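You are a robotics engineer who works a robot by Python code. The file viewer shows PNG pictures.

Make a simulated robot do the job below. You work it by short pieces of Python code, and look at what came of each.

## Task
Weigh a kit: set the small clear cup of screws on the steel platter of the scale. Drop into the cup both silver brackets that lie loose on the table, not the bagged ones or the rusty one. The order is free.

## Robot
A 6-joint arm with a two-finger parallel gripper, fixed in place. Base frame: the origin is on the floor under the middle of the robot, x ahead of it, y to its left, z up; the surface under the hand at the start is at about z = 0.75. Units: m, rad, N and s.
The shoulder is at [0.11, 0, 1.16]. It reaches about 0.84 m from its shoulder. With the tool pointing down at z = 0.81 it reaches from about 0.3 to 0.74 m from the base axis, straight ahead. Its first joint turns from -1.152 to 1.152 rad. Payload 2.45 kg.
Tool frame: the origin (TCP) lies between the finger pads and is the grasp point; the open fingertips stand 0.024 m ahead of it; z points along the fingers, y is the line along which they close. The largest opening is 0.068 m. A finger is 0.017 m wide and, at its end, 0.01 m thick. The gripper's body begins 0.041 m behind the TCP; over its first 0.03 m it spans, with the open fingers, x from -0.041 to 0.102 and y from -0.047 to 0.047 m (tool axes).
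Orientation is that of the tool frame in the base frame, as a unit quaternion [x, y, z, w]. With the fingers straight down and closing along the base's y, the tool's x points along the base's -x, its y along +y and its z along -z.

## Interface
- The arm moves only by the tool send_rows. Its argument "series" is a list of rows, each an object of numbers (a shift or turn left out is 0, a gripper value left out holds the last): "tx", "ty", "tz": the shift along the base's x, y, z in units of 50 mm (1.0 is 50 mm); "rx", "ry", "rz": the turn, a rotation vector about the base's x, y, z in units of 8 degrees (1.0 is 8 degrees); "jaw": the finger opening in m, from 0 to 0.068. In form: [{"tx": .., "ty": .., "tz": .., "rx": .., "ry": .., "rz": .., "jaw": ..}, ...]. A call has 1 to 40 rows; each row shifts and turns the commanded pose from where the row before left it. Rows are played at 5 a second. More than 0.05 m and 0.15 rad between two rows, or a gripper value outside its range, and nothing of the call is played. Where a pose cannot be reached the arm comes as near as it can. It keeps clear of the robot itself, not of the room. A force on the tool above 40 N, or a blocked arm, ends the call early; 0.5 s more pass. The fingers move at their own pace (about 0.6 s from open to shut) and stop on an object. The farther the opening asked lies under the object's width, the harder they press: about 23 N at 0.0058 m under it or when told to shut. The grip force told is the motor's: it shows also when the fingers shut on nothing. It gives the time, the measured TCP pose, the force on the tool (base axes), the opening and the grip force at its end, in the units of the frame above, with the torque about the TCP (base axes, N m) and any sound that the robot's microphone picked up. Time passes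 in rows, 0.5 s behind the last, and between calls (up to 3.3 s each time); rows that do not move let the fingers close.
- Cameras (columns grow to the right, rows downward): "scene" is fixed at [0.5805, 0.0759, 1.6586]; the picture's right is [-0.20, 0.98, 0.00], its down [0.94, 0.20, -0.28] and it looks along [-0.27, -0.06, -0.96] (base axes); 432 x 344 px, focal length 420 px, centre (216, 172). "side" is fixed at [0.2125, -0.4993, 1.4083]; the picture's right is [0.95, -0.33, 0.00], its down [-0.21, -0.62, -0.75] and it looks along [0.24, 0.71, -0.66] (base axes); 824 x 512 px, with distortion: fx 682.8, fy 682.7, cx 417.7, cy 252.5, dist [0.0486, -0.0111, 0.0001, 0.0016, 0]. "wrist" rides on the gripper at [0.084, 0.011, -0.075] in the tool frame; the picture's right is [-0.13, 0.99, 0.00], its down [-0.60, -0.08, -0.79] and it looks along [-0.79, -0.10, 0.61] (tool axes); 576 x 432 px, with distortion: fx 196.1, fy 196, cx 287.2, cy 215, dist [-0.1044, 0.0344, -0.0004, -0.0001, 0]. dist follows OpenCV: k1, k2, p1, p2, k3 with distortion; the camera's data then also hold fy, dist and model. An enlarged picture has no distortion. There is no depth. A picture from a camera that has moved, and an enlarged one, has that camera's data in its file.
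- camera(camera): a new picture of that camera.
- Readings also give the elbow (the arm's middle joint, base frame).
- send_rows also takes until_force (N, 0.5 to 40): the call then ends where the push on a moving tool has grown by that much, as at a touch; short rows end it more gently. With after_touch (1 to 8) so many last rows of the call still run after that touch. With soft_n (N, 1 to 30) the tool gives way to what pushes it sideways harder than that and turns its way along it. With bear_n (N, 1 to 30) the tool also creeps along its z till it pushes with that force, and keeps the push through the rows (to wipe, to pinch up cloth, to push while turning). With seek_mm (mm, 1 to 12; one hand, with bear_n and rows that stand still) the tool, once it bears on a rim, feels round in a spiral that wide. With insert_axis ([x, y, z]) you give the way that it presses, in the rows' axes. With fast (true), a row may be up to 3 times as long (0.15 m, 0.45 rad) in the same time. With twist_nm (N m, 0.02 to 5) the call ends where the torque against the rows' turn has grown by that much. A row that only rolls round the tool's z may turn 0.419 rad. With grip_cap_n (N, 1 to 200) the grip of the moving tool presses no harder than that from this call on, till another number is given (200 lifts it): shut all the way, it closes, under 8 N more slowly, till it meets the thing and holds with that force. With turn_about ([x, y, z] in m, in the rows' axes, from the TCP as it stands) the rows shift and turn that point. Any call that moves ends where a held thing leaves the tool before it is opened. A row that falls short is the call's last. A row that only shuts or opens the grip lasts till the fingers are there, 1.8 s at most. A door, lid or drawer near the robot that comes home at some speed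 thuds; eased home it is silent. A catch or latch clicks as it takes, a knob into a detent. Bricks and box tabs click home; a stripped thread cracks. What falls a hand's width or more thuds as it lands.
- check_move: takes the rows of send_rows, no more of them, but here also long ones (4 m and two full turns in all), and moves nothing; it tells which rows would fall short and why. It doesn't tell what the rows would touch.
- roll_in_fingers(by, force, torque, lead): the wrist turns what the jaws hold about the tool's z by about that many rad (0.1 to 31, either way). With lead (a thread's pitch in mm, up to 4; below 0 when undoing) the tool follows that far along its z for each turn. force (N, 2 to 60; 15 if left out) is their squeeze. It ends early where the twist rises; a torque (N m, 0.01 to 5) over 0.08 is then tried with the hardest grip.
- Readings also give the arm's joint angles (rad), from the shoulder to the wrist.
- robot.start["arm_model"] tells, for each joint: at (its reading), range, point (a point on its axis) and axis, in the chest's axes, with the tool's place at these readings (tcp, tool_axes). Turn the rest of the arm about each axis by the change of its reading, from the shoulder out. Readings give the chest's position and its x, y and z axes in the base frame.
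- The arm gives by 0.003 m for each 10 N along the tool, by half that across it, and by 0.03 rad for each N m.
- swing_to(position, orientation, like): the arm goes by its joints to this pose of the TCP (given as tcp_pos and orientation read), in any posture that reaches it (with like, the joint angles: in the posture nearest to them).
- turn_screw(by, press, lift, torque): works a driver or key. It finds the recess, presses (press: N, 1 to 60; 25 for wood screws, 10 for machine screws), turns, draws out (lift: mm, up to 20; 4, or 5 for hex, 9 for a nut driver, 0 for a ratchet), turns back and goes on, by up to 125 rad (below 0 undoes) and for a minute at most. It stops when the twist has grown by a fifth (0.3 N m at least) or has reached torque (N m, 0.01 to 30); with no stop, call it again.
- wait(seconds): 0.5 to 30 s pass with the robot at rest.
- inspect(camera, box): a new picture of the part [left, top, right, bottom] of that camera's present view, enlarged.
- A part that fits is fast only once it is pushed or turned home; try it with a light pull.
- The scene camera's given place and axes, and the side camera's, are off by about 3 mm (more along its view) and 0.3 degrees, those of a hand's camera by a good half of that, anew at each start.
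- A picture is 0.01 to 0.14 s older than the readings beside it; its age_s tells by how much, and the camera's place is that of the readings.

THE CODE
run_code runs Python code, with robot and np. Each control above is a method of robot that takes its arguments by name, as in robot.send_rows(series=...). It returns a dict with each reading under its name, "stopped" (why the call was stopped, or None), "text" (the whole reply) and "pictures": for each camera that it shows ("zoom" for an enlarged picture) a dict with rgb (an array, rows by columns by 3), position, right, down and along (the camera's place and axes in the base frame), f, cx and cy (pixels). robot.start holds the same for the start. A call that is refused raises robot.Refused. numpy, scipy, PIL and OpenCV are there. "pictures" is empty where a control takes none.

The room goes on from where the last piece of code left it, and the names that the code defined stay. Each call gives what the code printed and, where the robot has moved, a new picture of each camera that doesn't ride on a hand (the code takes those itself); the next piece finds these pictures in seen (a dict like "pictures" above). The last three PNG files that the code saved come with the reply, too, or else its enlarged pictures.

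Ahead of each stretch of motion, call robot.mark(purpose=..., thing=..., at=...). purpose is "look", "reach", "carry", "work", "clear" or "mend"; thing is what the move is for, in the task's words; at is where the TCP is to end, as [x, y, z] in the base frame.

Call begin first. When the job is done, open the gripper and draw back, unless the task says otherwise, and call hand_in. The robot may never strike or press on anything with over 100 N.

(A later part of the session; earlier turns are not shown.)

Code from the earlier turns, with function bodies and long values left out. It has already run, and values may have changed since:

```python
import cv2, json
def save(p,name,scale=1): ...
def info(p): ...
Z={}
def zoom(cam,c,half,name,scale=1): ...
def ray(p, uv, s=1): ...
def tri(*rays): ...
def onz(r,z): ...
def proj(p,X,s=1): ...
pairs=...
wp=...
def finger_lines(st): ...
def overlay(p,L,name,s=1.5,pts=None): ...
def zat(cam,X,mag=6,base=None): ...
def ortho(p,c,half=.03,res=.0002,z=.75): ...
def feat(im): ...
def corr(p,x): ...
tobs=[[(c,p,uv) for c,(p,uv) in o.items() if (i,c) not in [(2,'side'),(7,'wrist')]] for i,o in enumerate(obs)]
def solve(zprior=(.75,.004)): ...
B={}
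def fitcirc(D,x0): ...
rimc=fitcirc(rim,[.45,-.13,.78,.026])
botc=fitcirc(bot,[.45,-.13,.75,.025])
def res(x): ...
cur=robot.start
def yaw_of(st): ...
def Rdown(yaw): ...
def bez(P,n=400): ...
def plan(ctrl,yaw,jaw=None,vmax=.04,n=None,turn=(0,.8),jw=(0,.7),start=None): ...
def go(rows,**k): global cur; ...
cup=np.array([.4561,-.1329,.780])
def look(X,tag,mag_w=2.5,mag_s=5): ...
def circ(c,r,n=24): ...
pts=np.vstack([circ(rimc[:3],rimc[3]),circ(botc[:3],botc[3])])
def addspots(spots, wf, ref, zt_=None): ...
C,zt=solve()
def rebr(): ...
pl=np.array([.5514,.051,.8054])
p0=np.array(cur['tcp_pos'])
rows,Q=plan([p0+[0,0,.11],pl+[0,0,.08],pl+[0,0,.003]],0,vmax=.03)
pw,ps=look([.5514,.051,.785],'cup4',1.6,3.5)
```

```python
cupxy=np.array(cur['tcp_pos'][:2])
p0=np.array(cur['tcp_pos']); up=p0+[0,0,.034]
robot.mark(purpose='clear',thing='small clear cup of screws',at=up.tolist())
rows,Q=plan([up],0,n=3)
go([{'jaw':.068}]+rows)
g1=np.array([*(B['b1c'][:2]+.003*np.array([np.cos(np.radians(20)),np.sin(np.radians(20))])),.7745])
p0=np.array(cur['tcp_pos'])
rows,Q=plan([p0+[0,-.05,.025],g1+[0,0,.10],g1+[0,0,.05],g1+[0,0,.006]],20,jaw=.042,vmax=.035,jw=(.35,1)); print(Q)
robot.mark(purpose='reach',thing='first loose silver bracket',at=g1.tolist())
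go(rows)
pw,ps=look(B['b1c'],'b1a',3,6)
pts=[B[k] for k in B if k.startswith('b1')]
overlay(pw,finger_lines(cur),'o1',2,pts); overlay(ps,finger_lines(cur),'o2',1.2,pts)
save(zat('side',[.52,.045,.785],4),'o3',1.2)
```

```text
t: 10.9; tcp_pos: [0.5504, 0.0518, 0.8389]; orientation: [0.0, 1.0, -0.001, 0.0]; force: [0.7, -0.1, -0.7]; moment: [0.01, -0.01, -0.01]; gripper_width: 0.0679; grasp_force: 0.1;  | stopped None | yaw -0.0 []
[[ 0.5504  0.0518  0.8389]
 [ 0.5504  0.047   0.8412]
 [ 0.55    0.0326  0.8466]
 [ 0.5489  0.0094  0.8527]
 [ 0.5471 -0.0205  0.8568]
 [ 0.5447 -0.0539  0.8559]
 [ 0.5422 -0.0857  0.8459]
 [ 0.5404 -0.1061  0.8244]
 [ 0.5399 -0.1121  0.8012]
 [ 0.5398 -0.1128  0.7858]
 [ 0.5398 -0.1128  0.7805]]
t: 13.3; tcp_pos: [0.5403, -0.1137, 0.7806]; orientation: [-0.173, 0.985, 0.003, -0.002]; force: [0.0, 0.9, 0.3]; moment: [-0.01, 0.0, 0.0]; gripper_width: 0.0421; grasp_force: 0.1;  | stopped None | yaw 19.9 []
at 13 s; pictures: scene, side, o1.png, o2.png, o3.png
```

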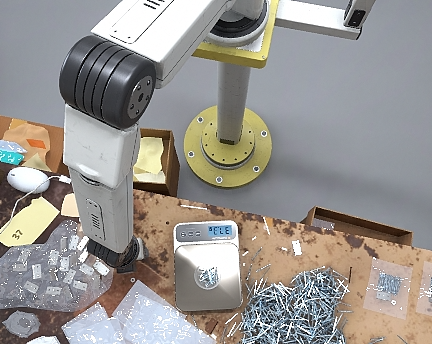

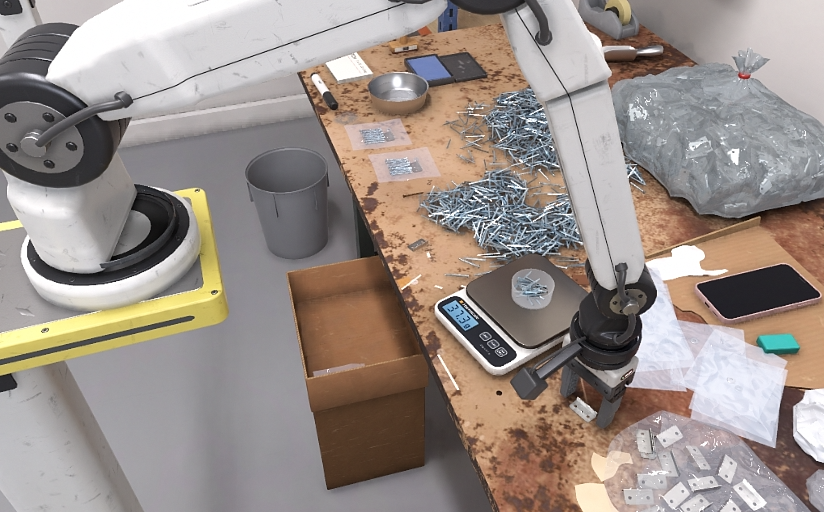

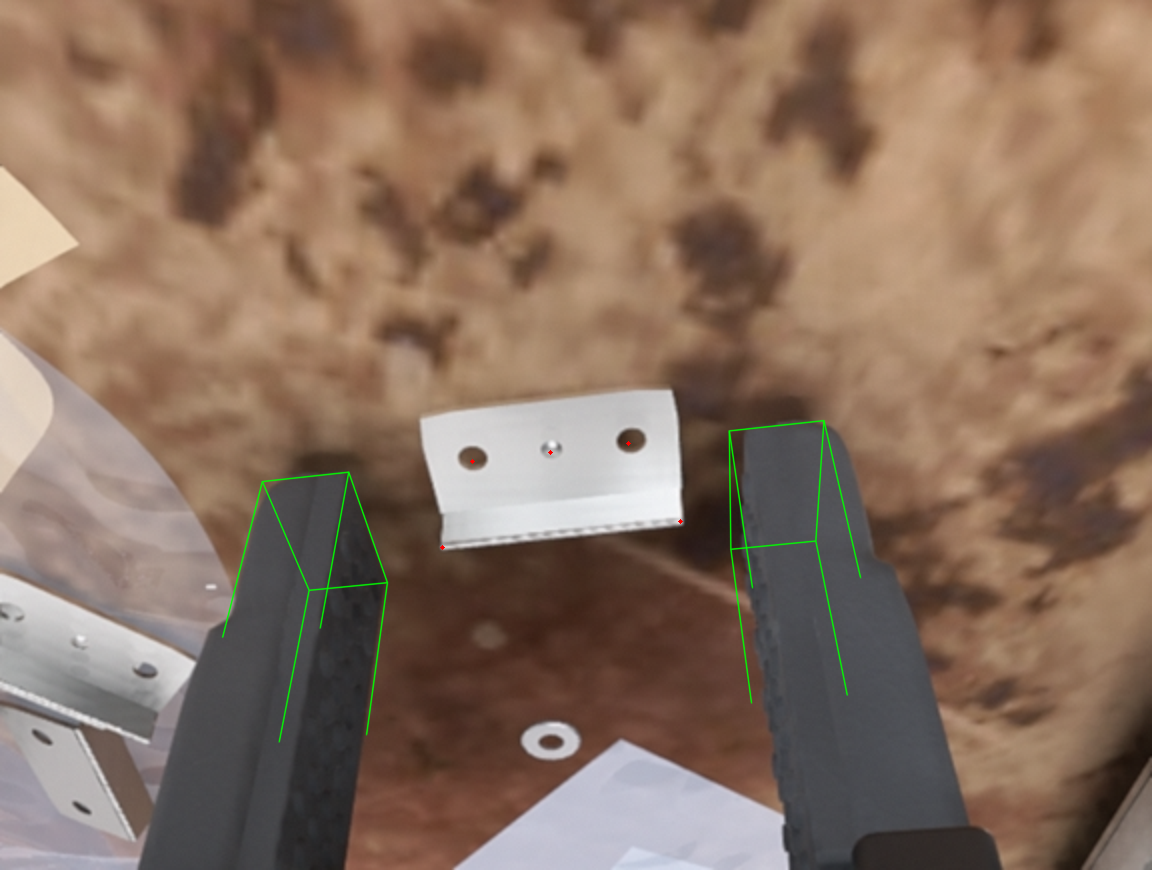

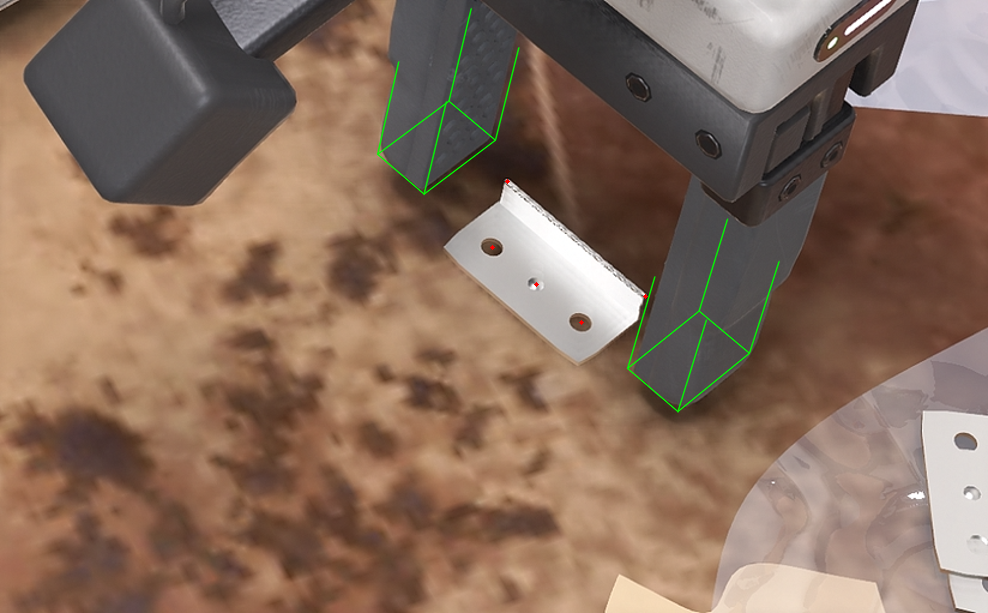

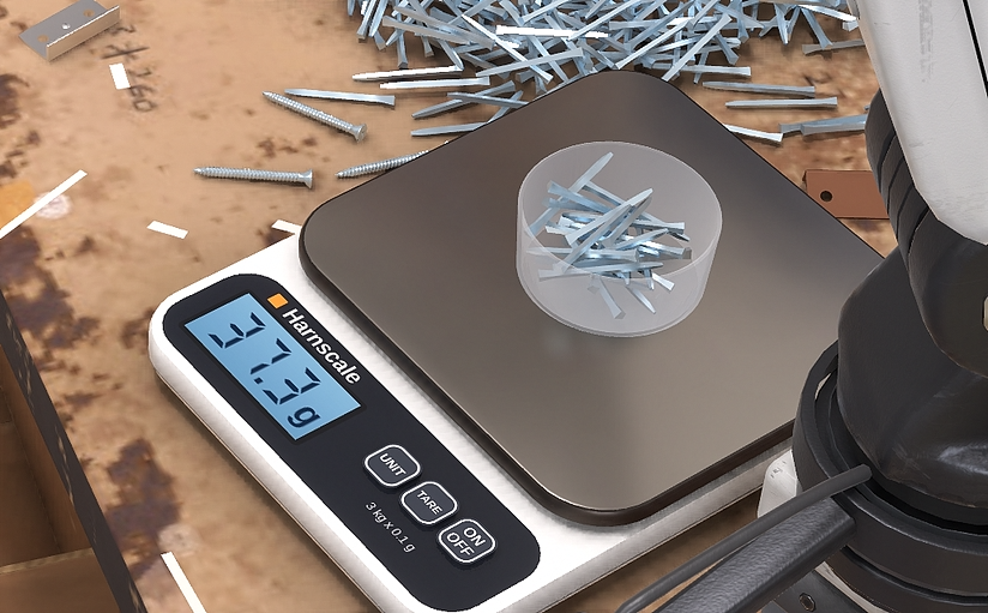

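```python
pcs=zat('side',[.551,.052,.79],6); pcc=zat('scene',[.551,.052,.79],6); save(pcs,'o2',1.5); save(pcc,'o3',2)
g1=np.array([.5395,-.1129,.7748])
robot.mark(purpose='reach',thing='first loose silver bracket',at=g1.tolist())
rows,Q=plan([g1],20,n=2)
go(rows+[{'jaw':0.0},{}],grip_cap_n=12)
pw,ps=look(B['b1c'],'b1b',3,6); save(pw,'o1',1.5)
```

```text
t: 15.1; tcp_pos: [0.5395, -0.1114, 0.7764]; orientation: [-0.173, 0.985, -0.001, 0.001]; force: [0.2, 0.7, 0.1]; mean force: [-0.41, -0.19, 0.0]; moment: [0.0, 0.0, 0.01]; gripper_width: 0.0284; grasp_force: 10.8;  | stopped None | yaw 19.9 []
at 15 s; pictures: scene, side, o2.png, o3.png, o1.png
```

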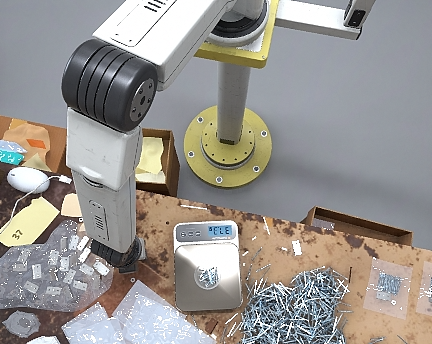

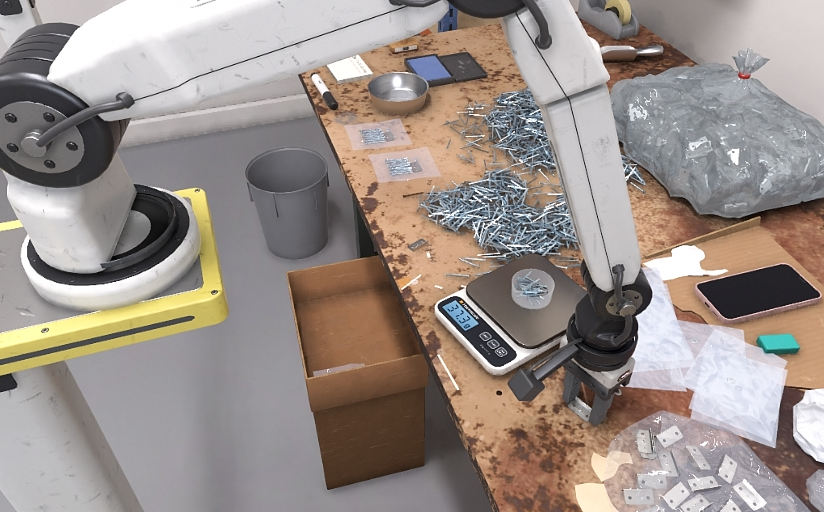

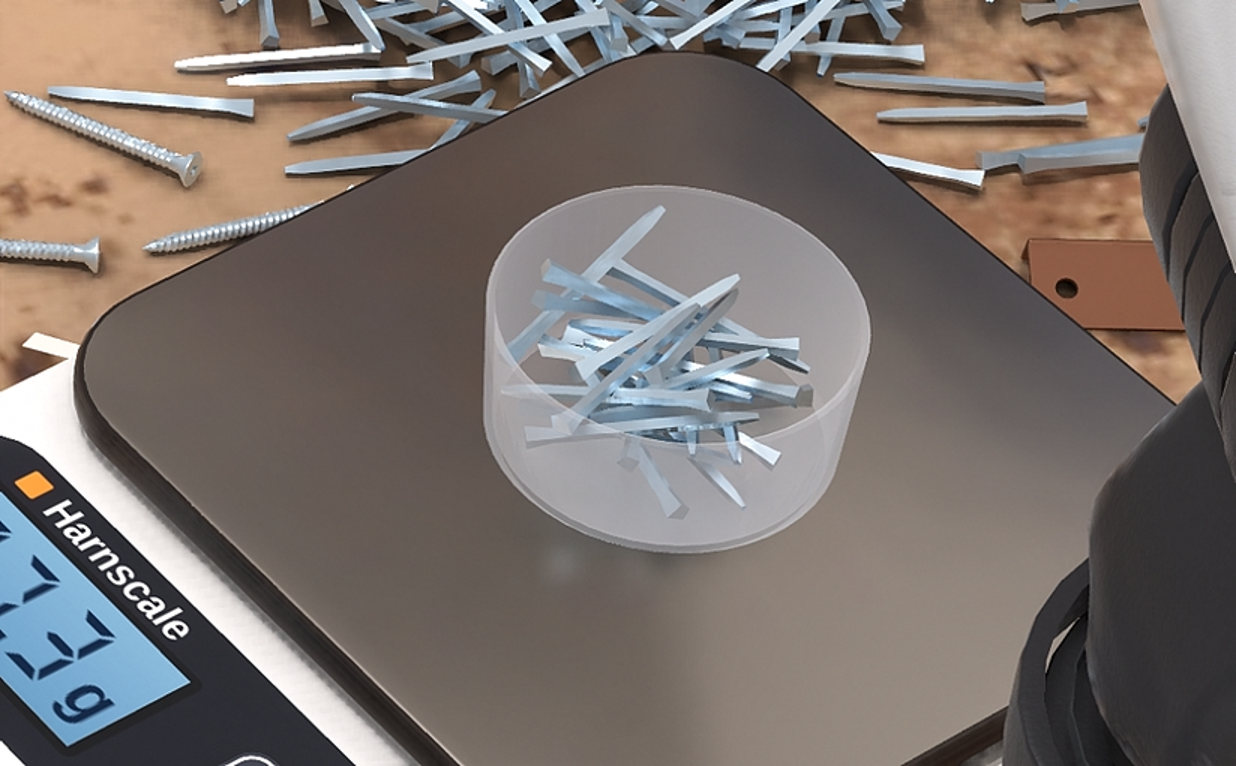

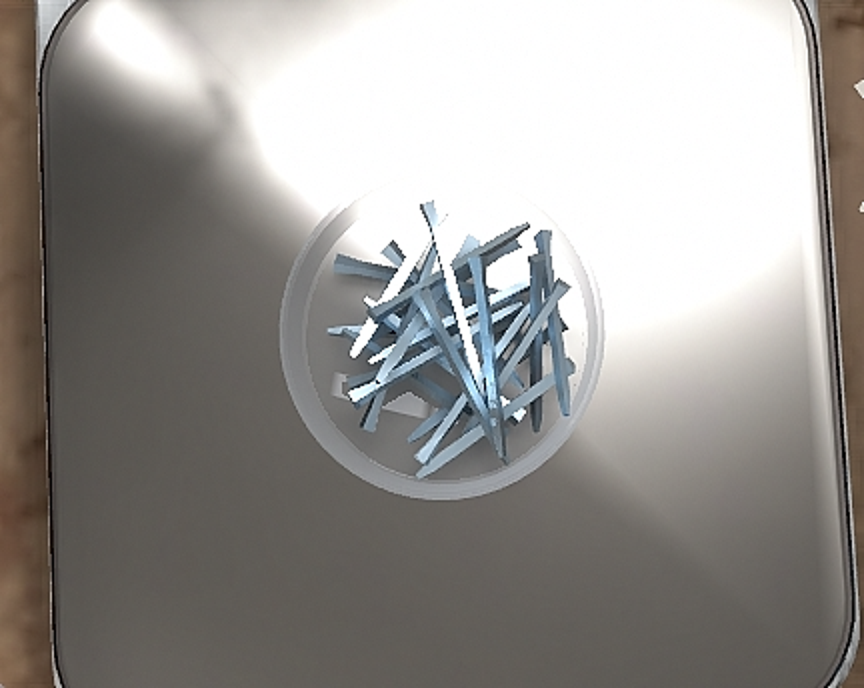

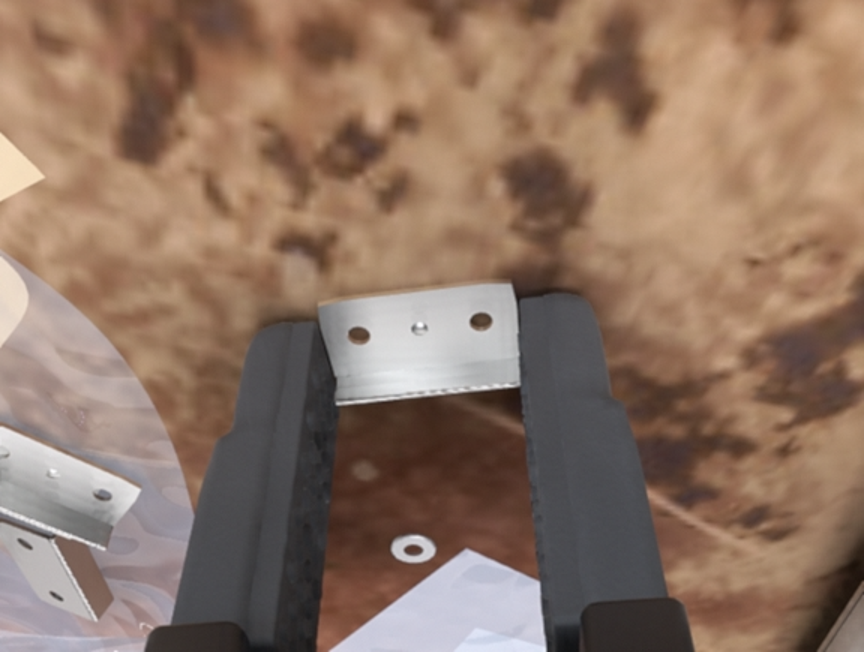

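```python
rim2=fitcirc({'side':(pcs,1.5,[(486,295),(650,185),(871,330),(690,447),(540,212),(800,228),(810,418),(560,405)]),'scene':(pcc,2,[(279,340),(605,340),(442,500),(325,452),(558,452),(326,224)])},[.55,.05,.8,.026])
yw=-24; u=np.array([np.cos(np.radians(yw)),np.sin(np.radians(yw))])
d1=np.array([*(rim2[:2]+.006*u),rim2[2]+.029])
p0=np.array(cur['tcp_pos'])
rows,Q=plan([p0+[0,0,.11],d1+[0,-.01,.055],d1],yw,vmax=.03,turn=(.15,.95)); print(Q)
robot.mark(purpose='carry',thing='first loose silver bracket',at=d1.tolist())
go(rows)
pw,ps=look(rim2[:3],'d1',3,5)
overlay(pw,[],'o1',1.5,circ(rim2[:3],rim2[3])); save(ps,'o2',1.3)
```

```text
[0.5511 0.0515 0.799  0.0269] 0.0005283984002582981
[[ 0.5395 -0.1114  0.7764]
 [ 0.5395 -0.1113  0.7803]
 [ 0.5396 -0.1104  0.7917]
 [ 0.5401 -0.1061  0.8093]
 [ 0.5413 -0.0951  0.8301]
 [ 0.5436 -0.0752  0.8489]
 [ 0.5465 -0.0485  0.8611]
 [ 0.5497 -0.0195  0.8654]
 [ 0.5526  0.0077  0.8625]
 [ 0.5549  0.0295  0.8537]
 [ 0.5561  0.043   0.8418]
 [ 0.5565  0.0482  0.8317]
 [ 0.5566  0.0491  0.828 ]]
t: 17.9; tcp_pos: [0.5584, 0.0509, 0.8264]; orientation: [0.206, 0.978, -0.001, 0.0]; force: [-0.4, -1.6, 0.1]; moment: [-0.05, 0.01, 0.01]; gripper_width: 0.0284; grasp_force: 10.4;  | stopped None | yaw -23.8 []
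at 18 s; pictures: scene, side, o1.png, o2.png
```

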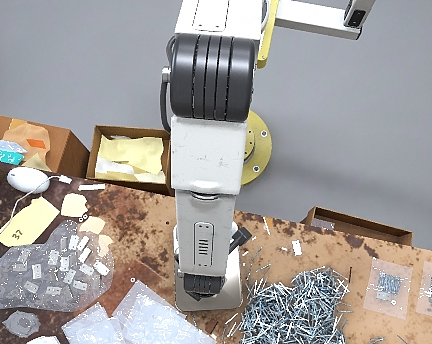

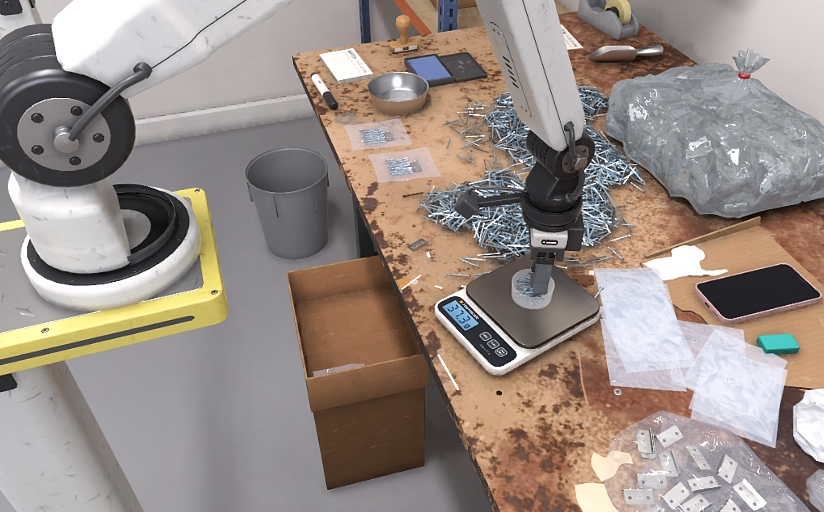

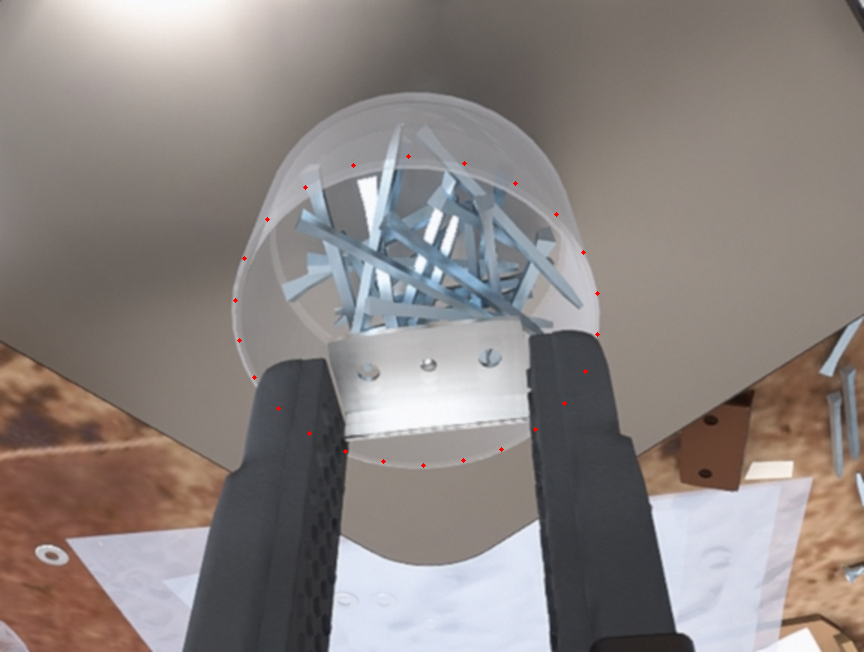

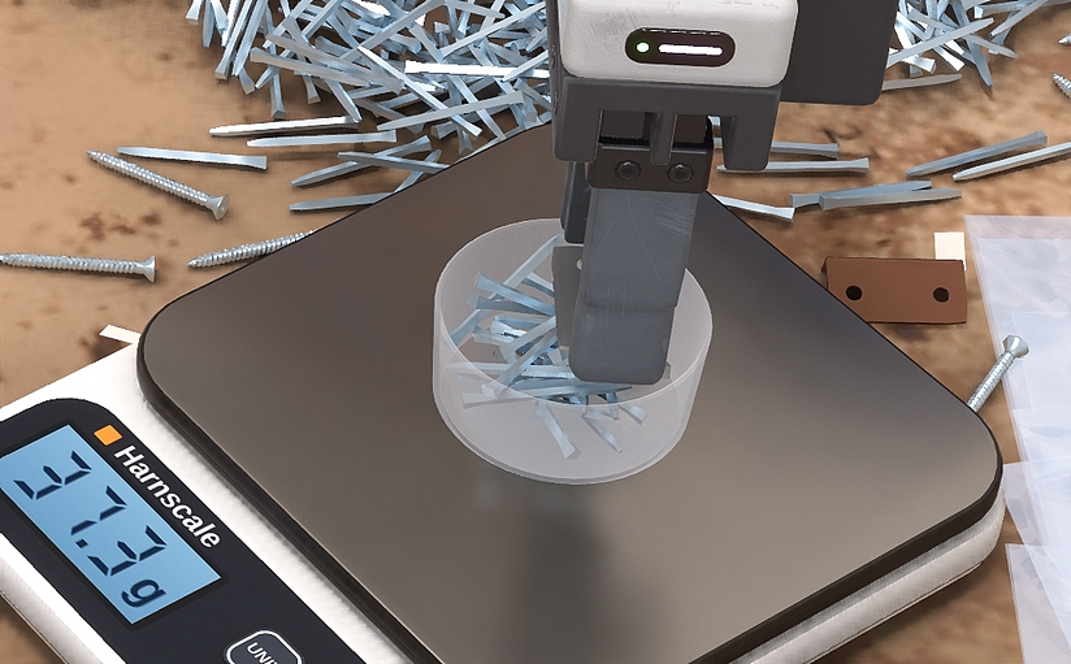

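```python
cmd=np.array([.557,.049,.8269])
robot.mark(purpose='clear',thing='first loose silver bracket',at=list(map(float,cur['tcp_pos'])))
go([{'jaw':.042}])
pw,ps=look(rim2[:3],'d1b',3,5)
save(pw,'o1',1.5); save(ps,'o2',1.3)
```

```text
t: 18.5; tcp_pos: [0.558, 0.051, 0.8261]; orientation: [0.206, 0.978, -0.001, 0.0]; force: [-0.3, 0.5, -0.7]; mean force: [-0.11, -0.47, -0.42]; moment: [0.01, -0.01, 0.03]; gripper_width: 0.0424; grasp_force: 0.0;  | stopped None | yaw -23.8 []
at 19 s; pictures: scene, side, o1.png, o2.png
```

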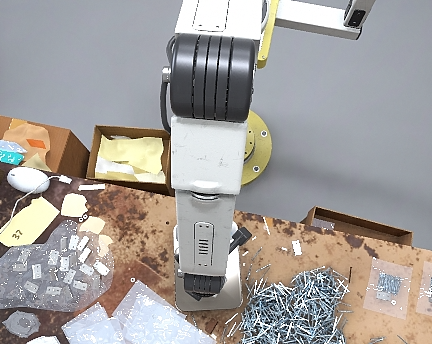

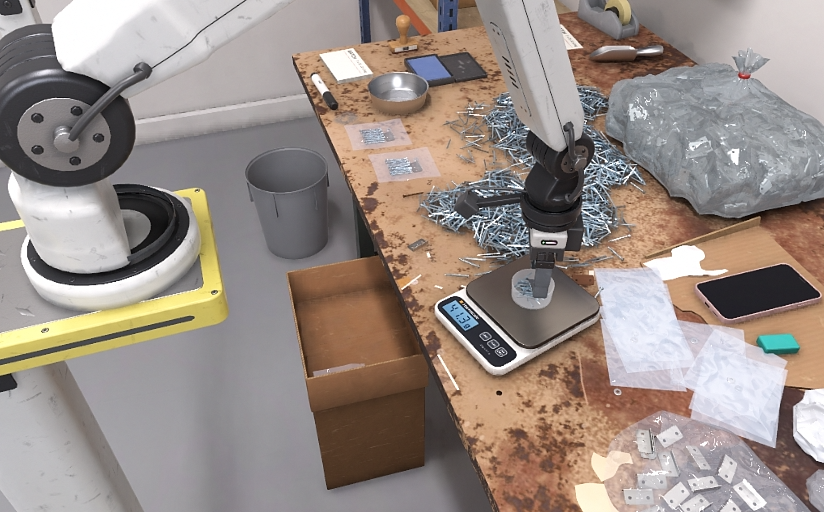

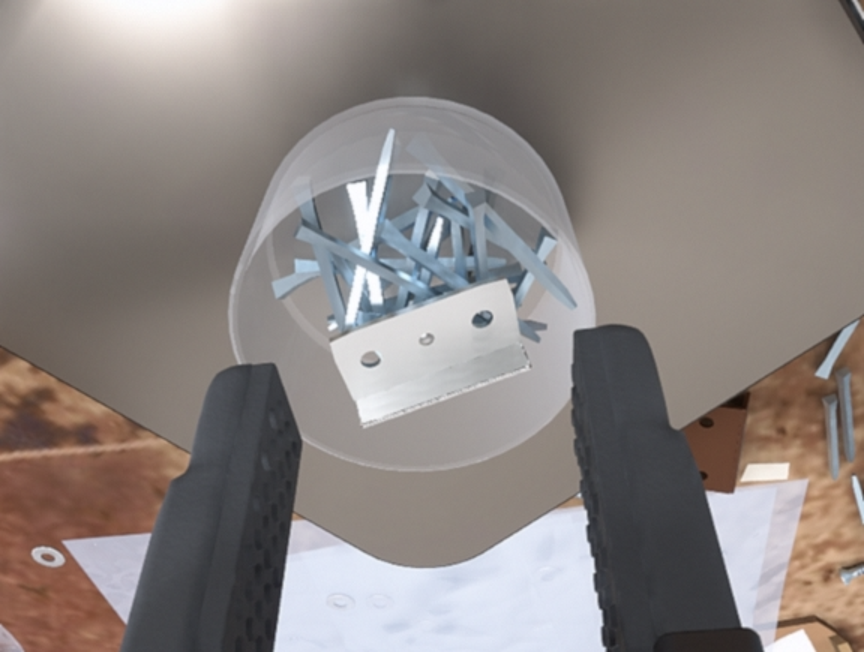

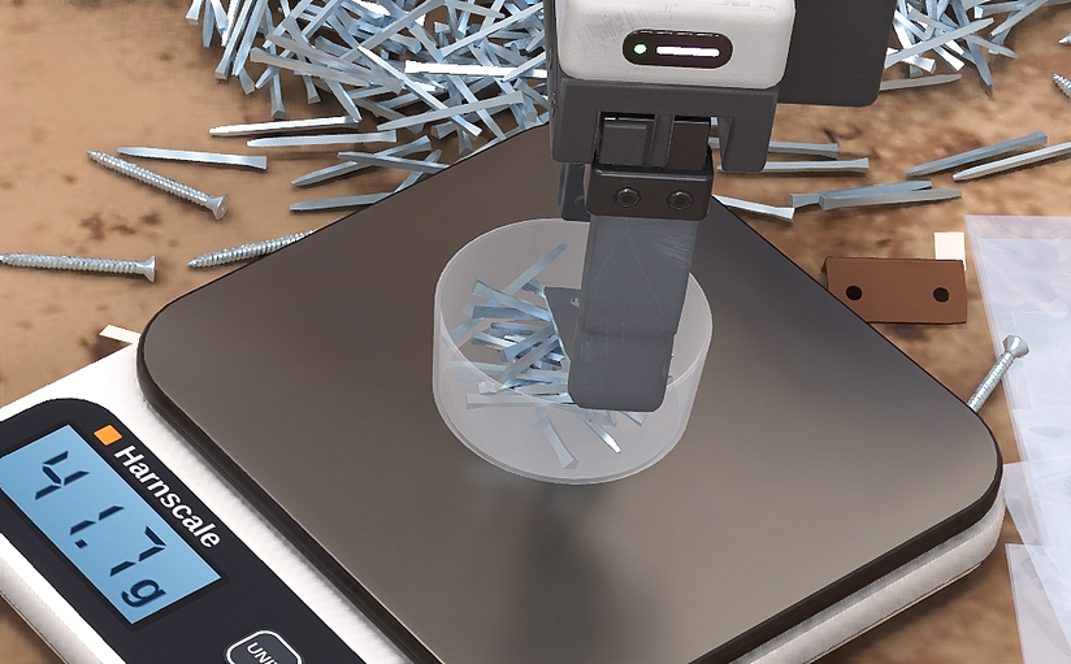

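```python
print([onz(ray(corr(Z['side_b2'],C['side']),uv,1.5),.752) for uv in [(938,203),(1200,243),(850,122),(660,15)]])
yw=-68.3; u=np.array([np.cos(np.radians(yw)),np.sin(np.radians(yw))])
g2=np.array([*(B['b2c'][:2]+.0025*u),.7748])
def cst(): return {'tcp_pos':cmd,'orientation':cur['orientation']}
rows,Q=plan([cmd+[0,.005,.05],g2+[0,0,.11],g2+[0,0,.05],g2+[0,0,.006]],yw,vmax=.035,turn=(.08,.85),start=cst()); print(Q)
chk=robot.check_move(series=rows)['text']; print(chk)
if 'every row' in chk:
    robot.mark(purpose='reach',thing='second loose silver bracket',at=g2.tolist())
    go(rows); cmd=Q[-1]
    pw,ps=look(B['b2c'],'b2a',3,6)
    pts=[B[k] for k in B if k.startswith('b2')]
    overlay(pw,finger_lines(cur),'o1',2,pts)
    pcs=zat('side',[.551,.052,.79],6); pcc=zat('scene',[.551,.052,.79],6); save(pcs,'o2',1.5); save(pcc,'o3',2)
```

```text
[array([0.5008, 0.2401, 0.752 ]), array([0.5282, 0.2226, 0.752 ]), array([0.496 , 0.2583, 0.752 ]), array([0.4808, 0.286 , 0.752 ])]
[[0.557  0.049  0.8269]
 [0.5567 0.0499 0.8313]
 [0.5532 0.0567 0.8417]
 [0.5443 0.0724 0.8522]
 [0.5311 0.095  0.8596]
 [0.515  0.1221 0.863 ]
 [0.4976 0.1512 0.8617]
 [0.4805 0.1796 0.8543]
 [0.466  0.2035 0.8396]
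 [0.4573 0.2179 0.8185]
 [0.4546 0.2224 0.7984]
 [0.4542 0.2229 0.7853]
 [0.4542 0.2229 0.7808]]
every row is in reach
t: 21.9; tcp_pos: [0.4537, 0.2217, 0.7793]; orientation: [0.562, 0.827, 0.0, 0.002]; force: [-0.4, -0.2, -0.3]; moment: [-0.01, 0.0, -0.01]; gripper_width: 0.0424; grasp_force: 0.1;  | stopped None | yaw -68.4 []
at 22 s; pictures: scene, side, o1.png, o2.png, o3.png
```

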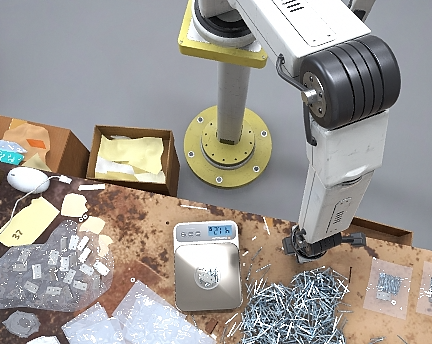

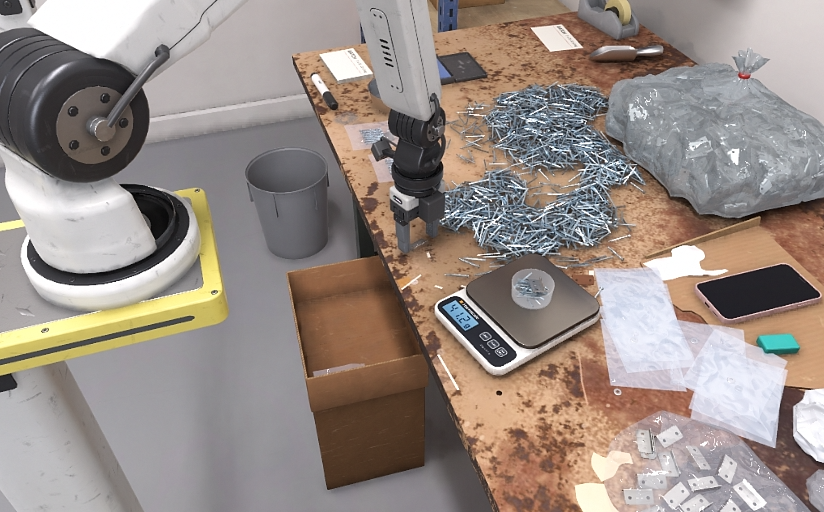

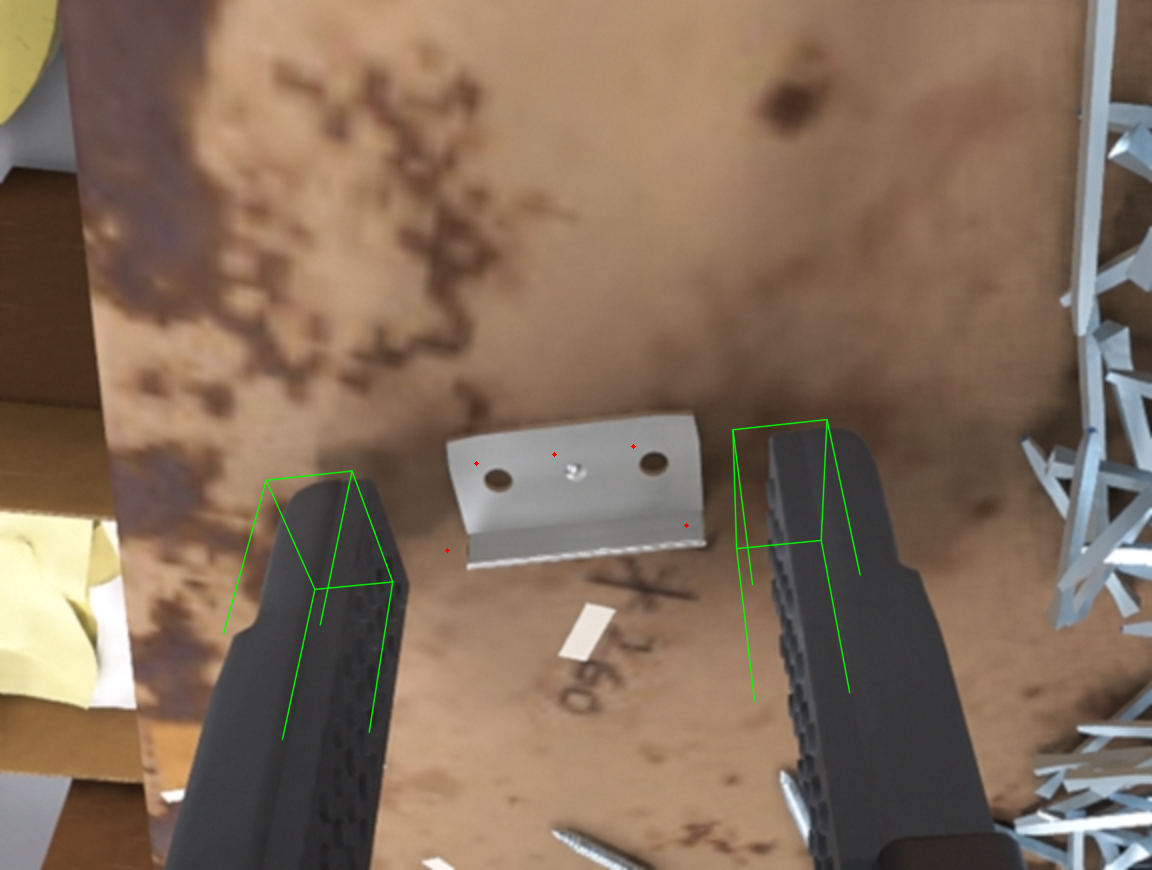

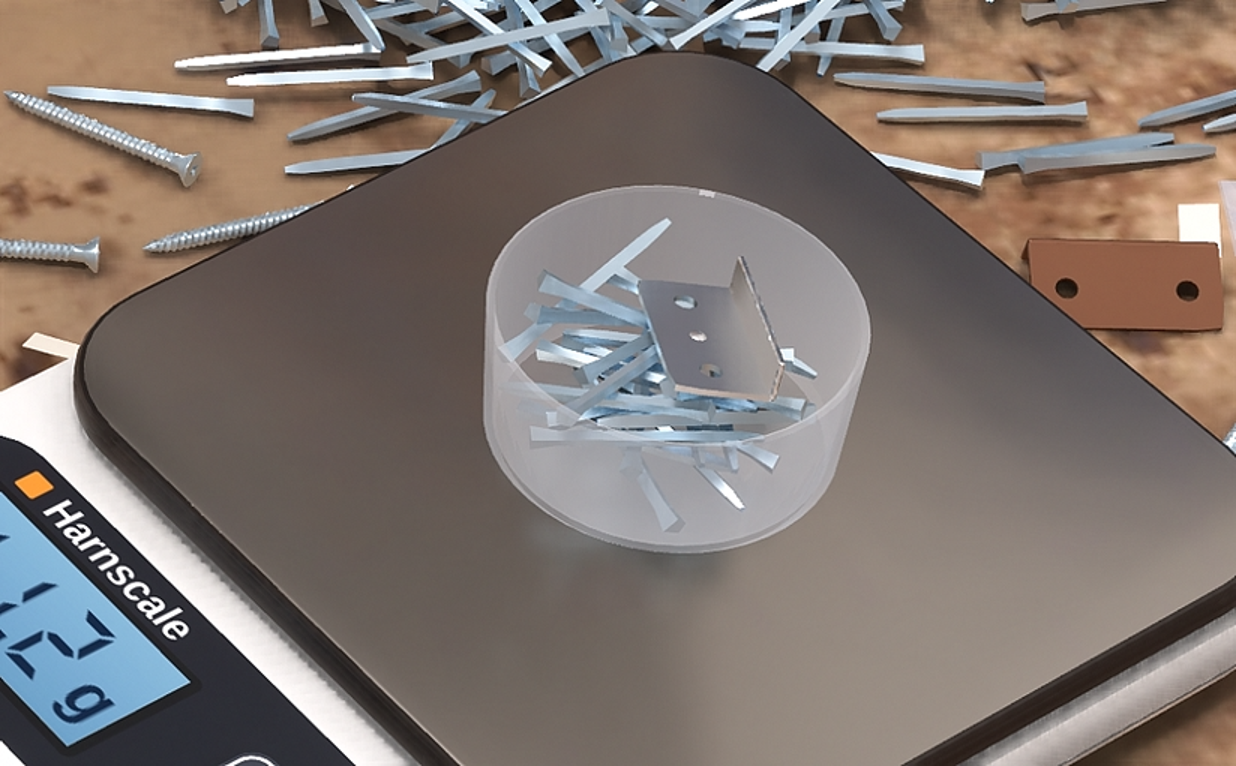

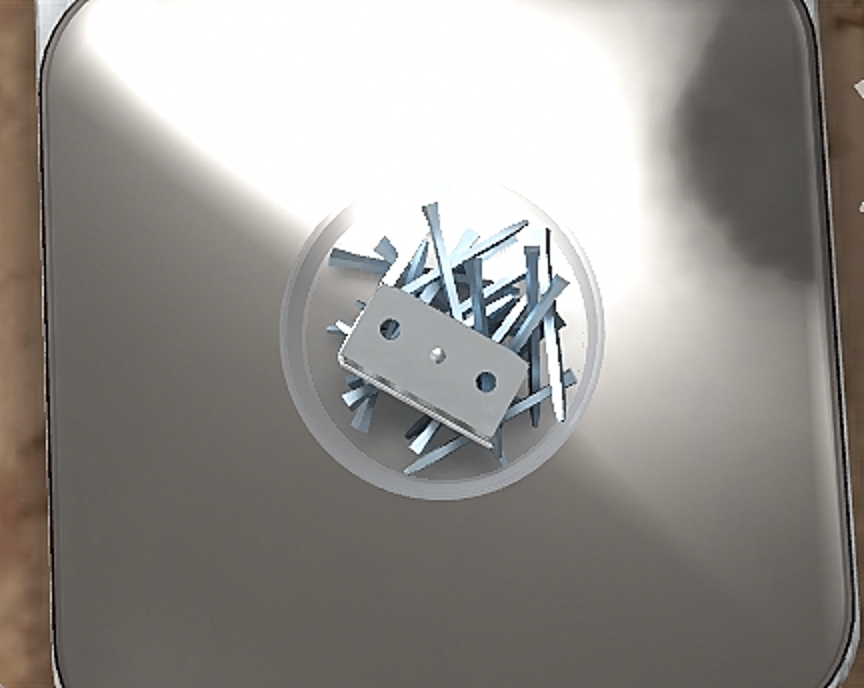

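```python
robot.mark(purpose='reach',thing='second loose silver bracket',at=g2.tolist())
rows,Q=plan([cmd+[0,0,-.0048]],-68.4,n=2,start=cst())
go(rows+[{'jaw':0.0},{}],grip_cap_n=12); cmd=Q[-1]
pw,ps=look(B['b2c'],'b2b',3,6); save(pw,'o1',1.5); save(ps,'o2',1.2)
for nm,a_,b_ in [('h+',(485,381),(686,302)),('c',(437,355),(698,336)),('h-',(390,329),(710,371)),('f+',(491,447),(741,258)),('f-',(339,361),(783,364)),('e+',(529,364),(637,280)),('e-',(381,284),(675,388))]:
    X,e=tri(ray(corr(pcc,C['scene']),a_,2),ray(corr(pcs,C['side']),b_,1.5)); print(nm,X,X-rim2[:3],round(e[0],4))
```

```text
t: 23.7; tcp_pos: [0.4533, 0.2225, 0.7756]; orientation: [0.562, 0.827, 0.002, 0.001]; force: [0.3, 0.5, 0.2]; mean force: [-0.65, -0.12, 0.07]; moment: [-0.03, 0.01, -0.02]; gripper_width: 0.028; grasp_force: 11.2;  | stopped None | yaw -68.4 []
h+ [0.5571 0.0597 0.7917] [ 0.006   0.0082 -0.0073] 0.0001
c [0.5546 0.0511 0.7935] [ 0.0035 -0.0005 -0.0054] 0.0
h- [0.5522 0.0426 0.7952] [ 0.0011 -0.009  -0.0037] 0.0
f+ [0.5673 0.063  0.7943] [ 0.0162  0.0115 -0.0047] 0.0
f- [0.5592 0.0356 0.8009] [ 0.0081 -0.016   0.0019] 0.0001
e+ [0.5527 0.0664 0.7913] [ 0.0017  0.0149 -0.0076] 0.0001
e- [0.5453 0.0397 0.7967] [-0.0058 -0.0119 -0.0022] 0.0002
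at 24 s; pictures: scene, side, o1.png, o2.png
```

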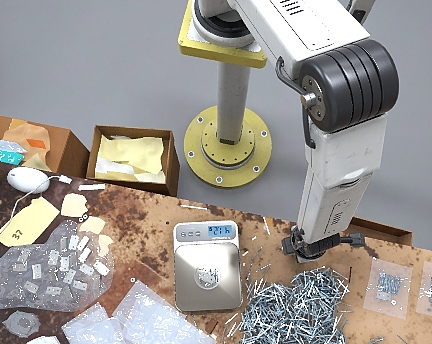

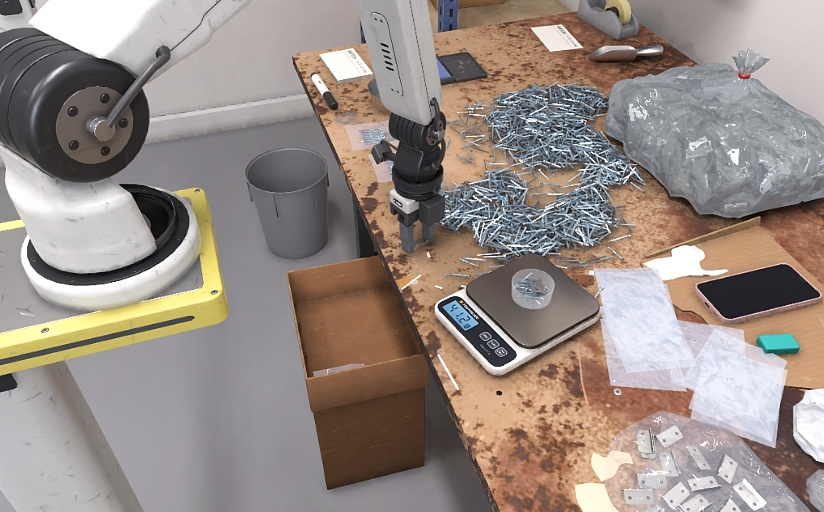

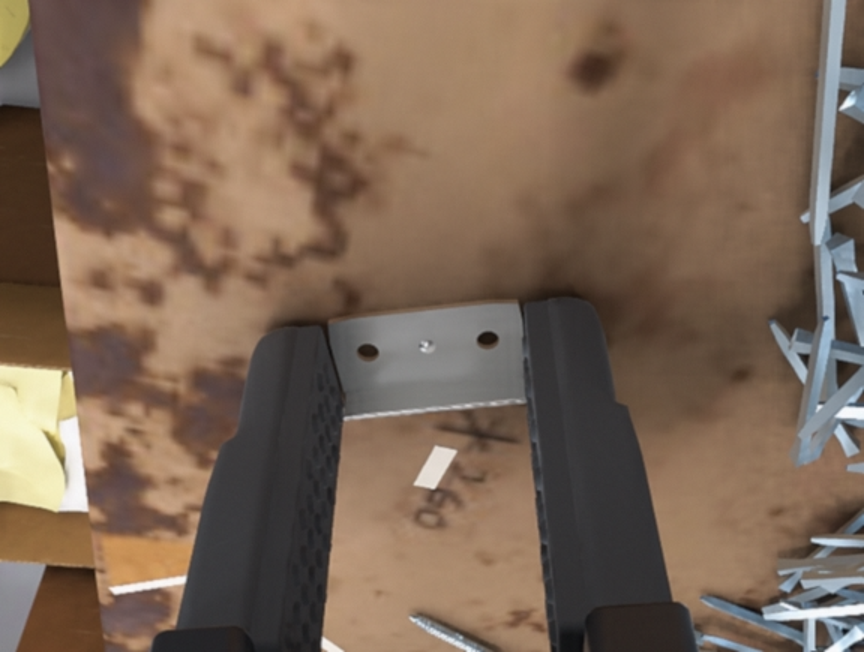

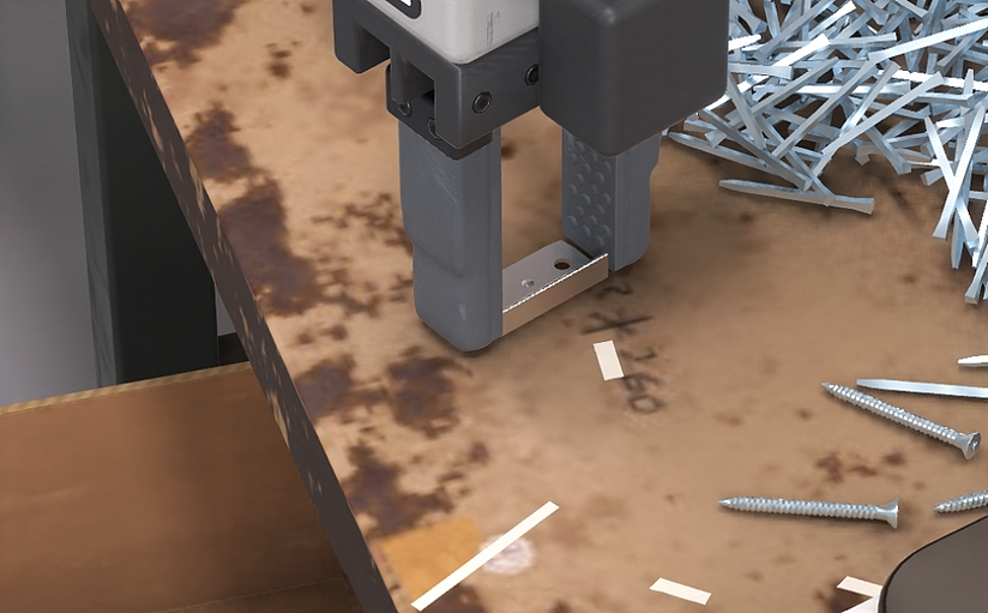

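```python
yw=-20; u=np.array([np.cos(np.radians(yw)),np.sin(np.radians(yw))])
d2=np.array([*(rim2[:2]-.0075*u),rim2[2]+.029])
rows,Q=plan([cmd+[0,0,.11],d2+[-.005,.01,.055],d2],yw,vmax=.03,turn=(.15,.9),start=cst())
robot.mark(purpose='carry',thing='second loose silver bracket',at=d2.tolist())
go(rows); cmd=Q[-1]; print(cmd)
pw,ps=look(rim2[:3],'d2',3,5)
save(pw,'o1',1.5); save(ps,'o2',1.3)
```

```text
t: 26.8; tcp_pos: [0.543, 0.0536, 0.8286]; orientation: [0.172, 0.985, 0.0, 0.0]; force: [0.7, 0.3, 0.2]; moment: [-0.01, 0.0, -0.01]; gripper_width: 0.028; grasp_force: 10.9;  | stopped None | yaw -19.8 []
[0.544  0.0541 0.828 ]
at 27 s; pictures: scene, side, o1.png, o2.png
```

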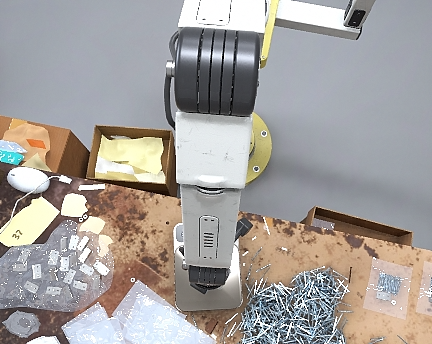

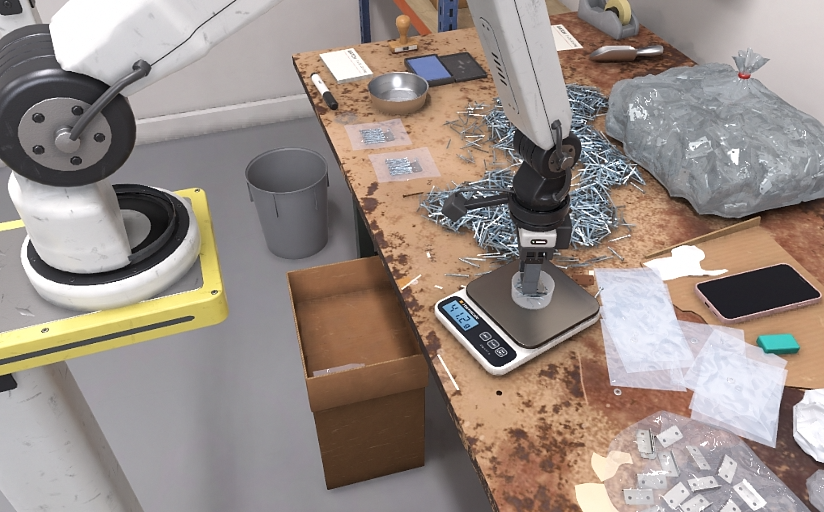

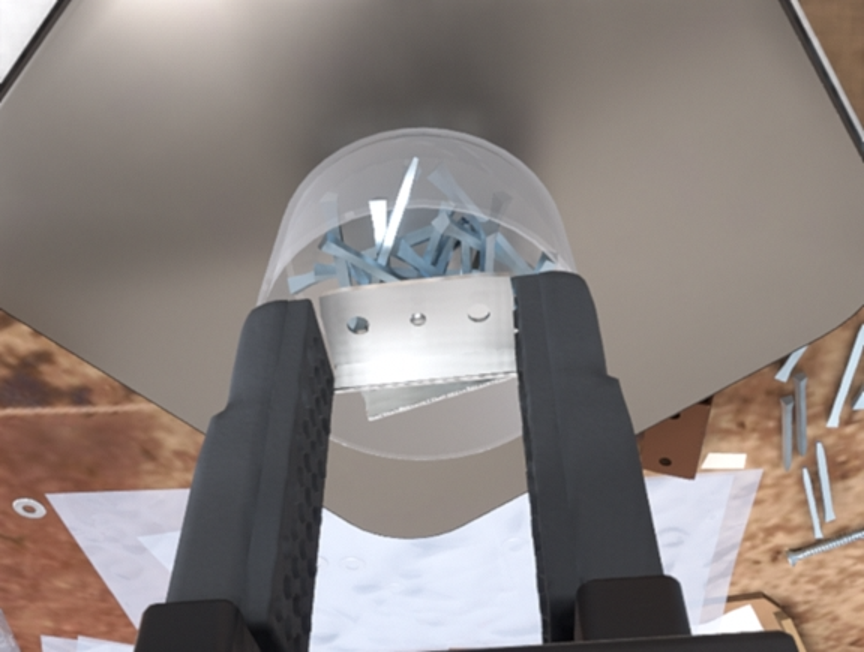

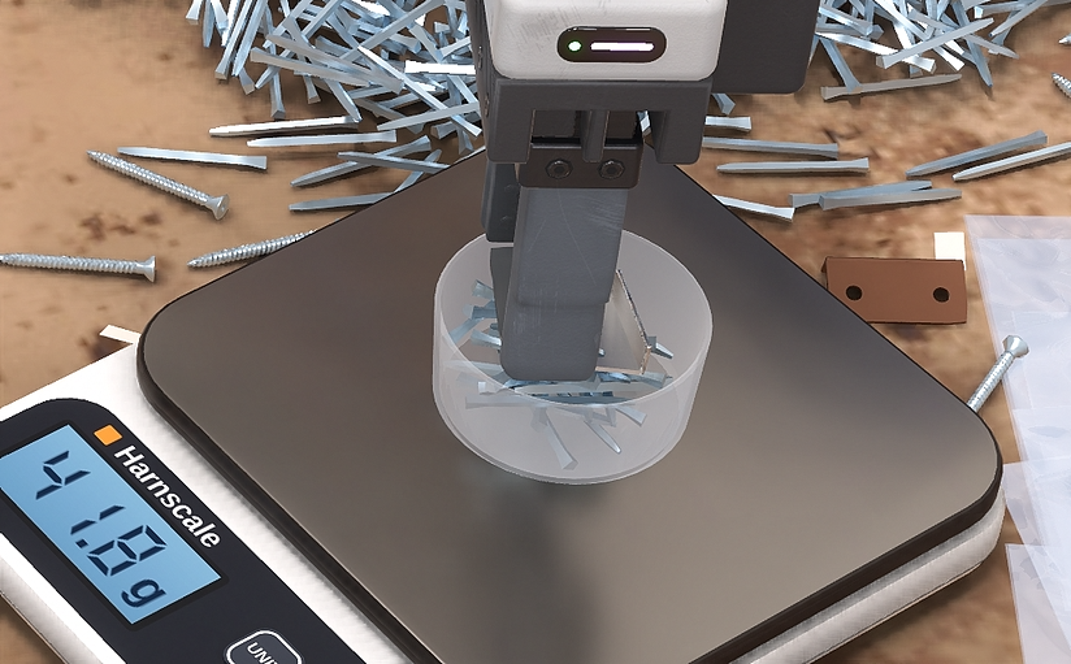

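```python
robot.mark(purpose='clear',thing='second loose silver bracket',at=list(map(float,cur['tcp_pos'])))
go([{'jaw':.042}])
pw,ps=look(rim2[:3],'d2b',3,5)
save(pw,'o1',1.5); save(ps,'o2',1.3)
```

```text
t: 27.8; tcp_pos: [0.5428, 0.0538, 0.8286]; orientation: [0.173, 0.985, -0.001, 0.0]; force: [-0.2, -0.4, -0.2]; mean force: [0.47, 0.04, 0.0]; moment: [-0.02, -0.03, 0.02]; gripper_width: 0.0423; grasp_force: 0.0;  | stopped None | yaw -19.9 []
at 28 s; pictures: scene, side, o1.png, o2.png
```

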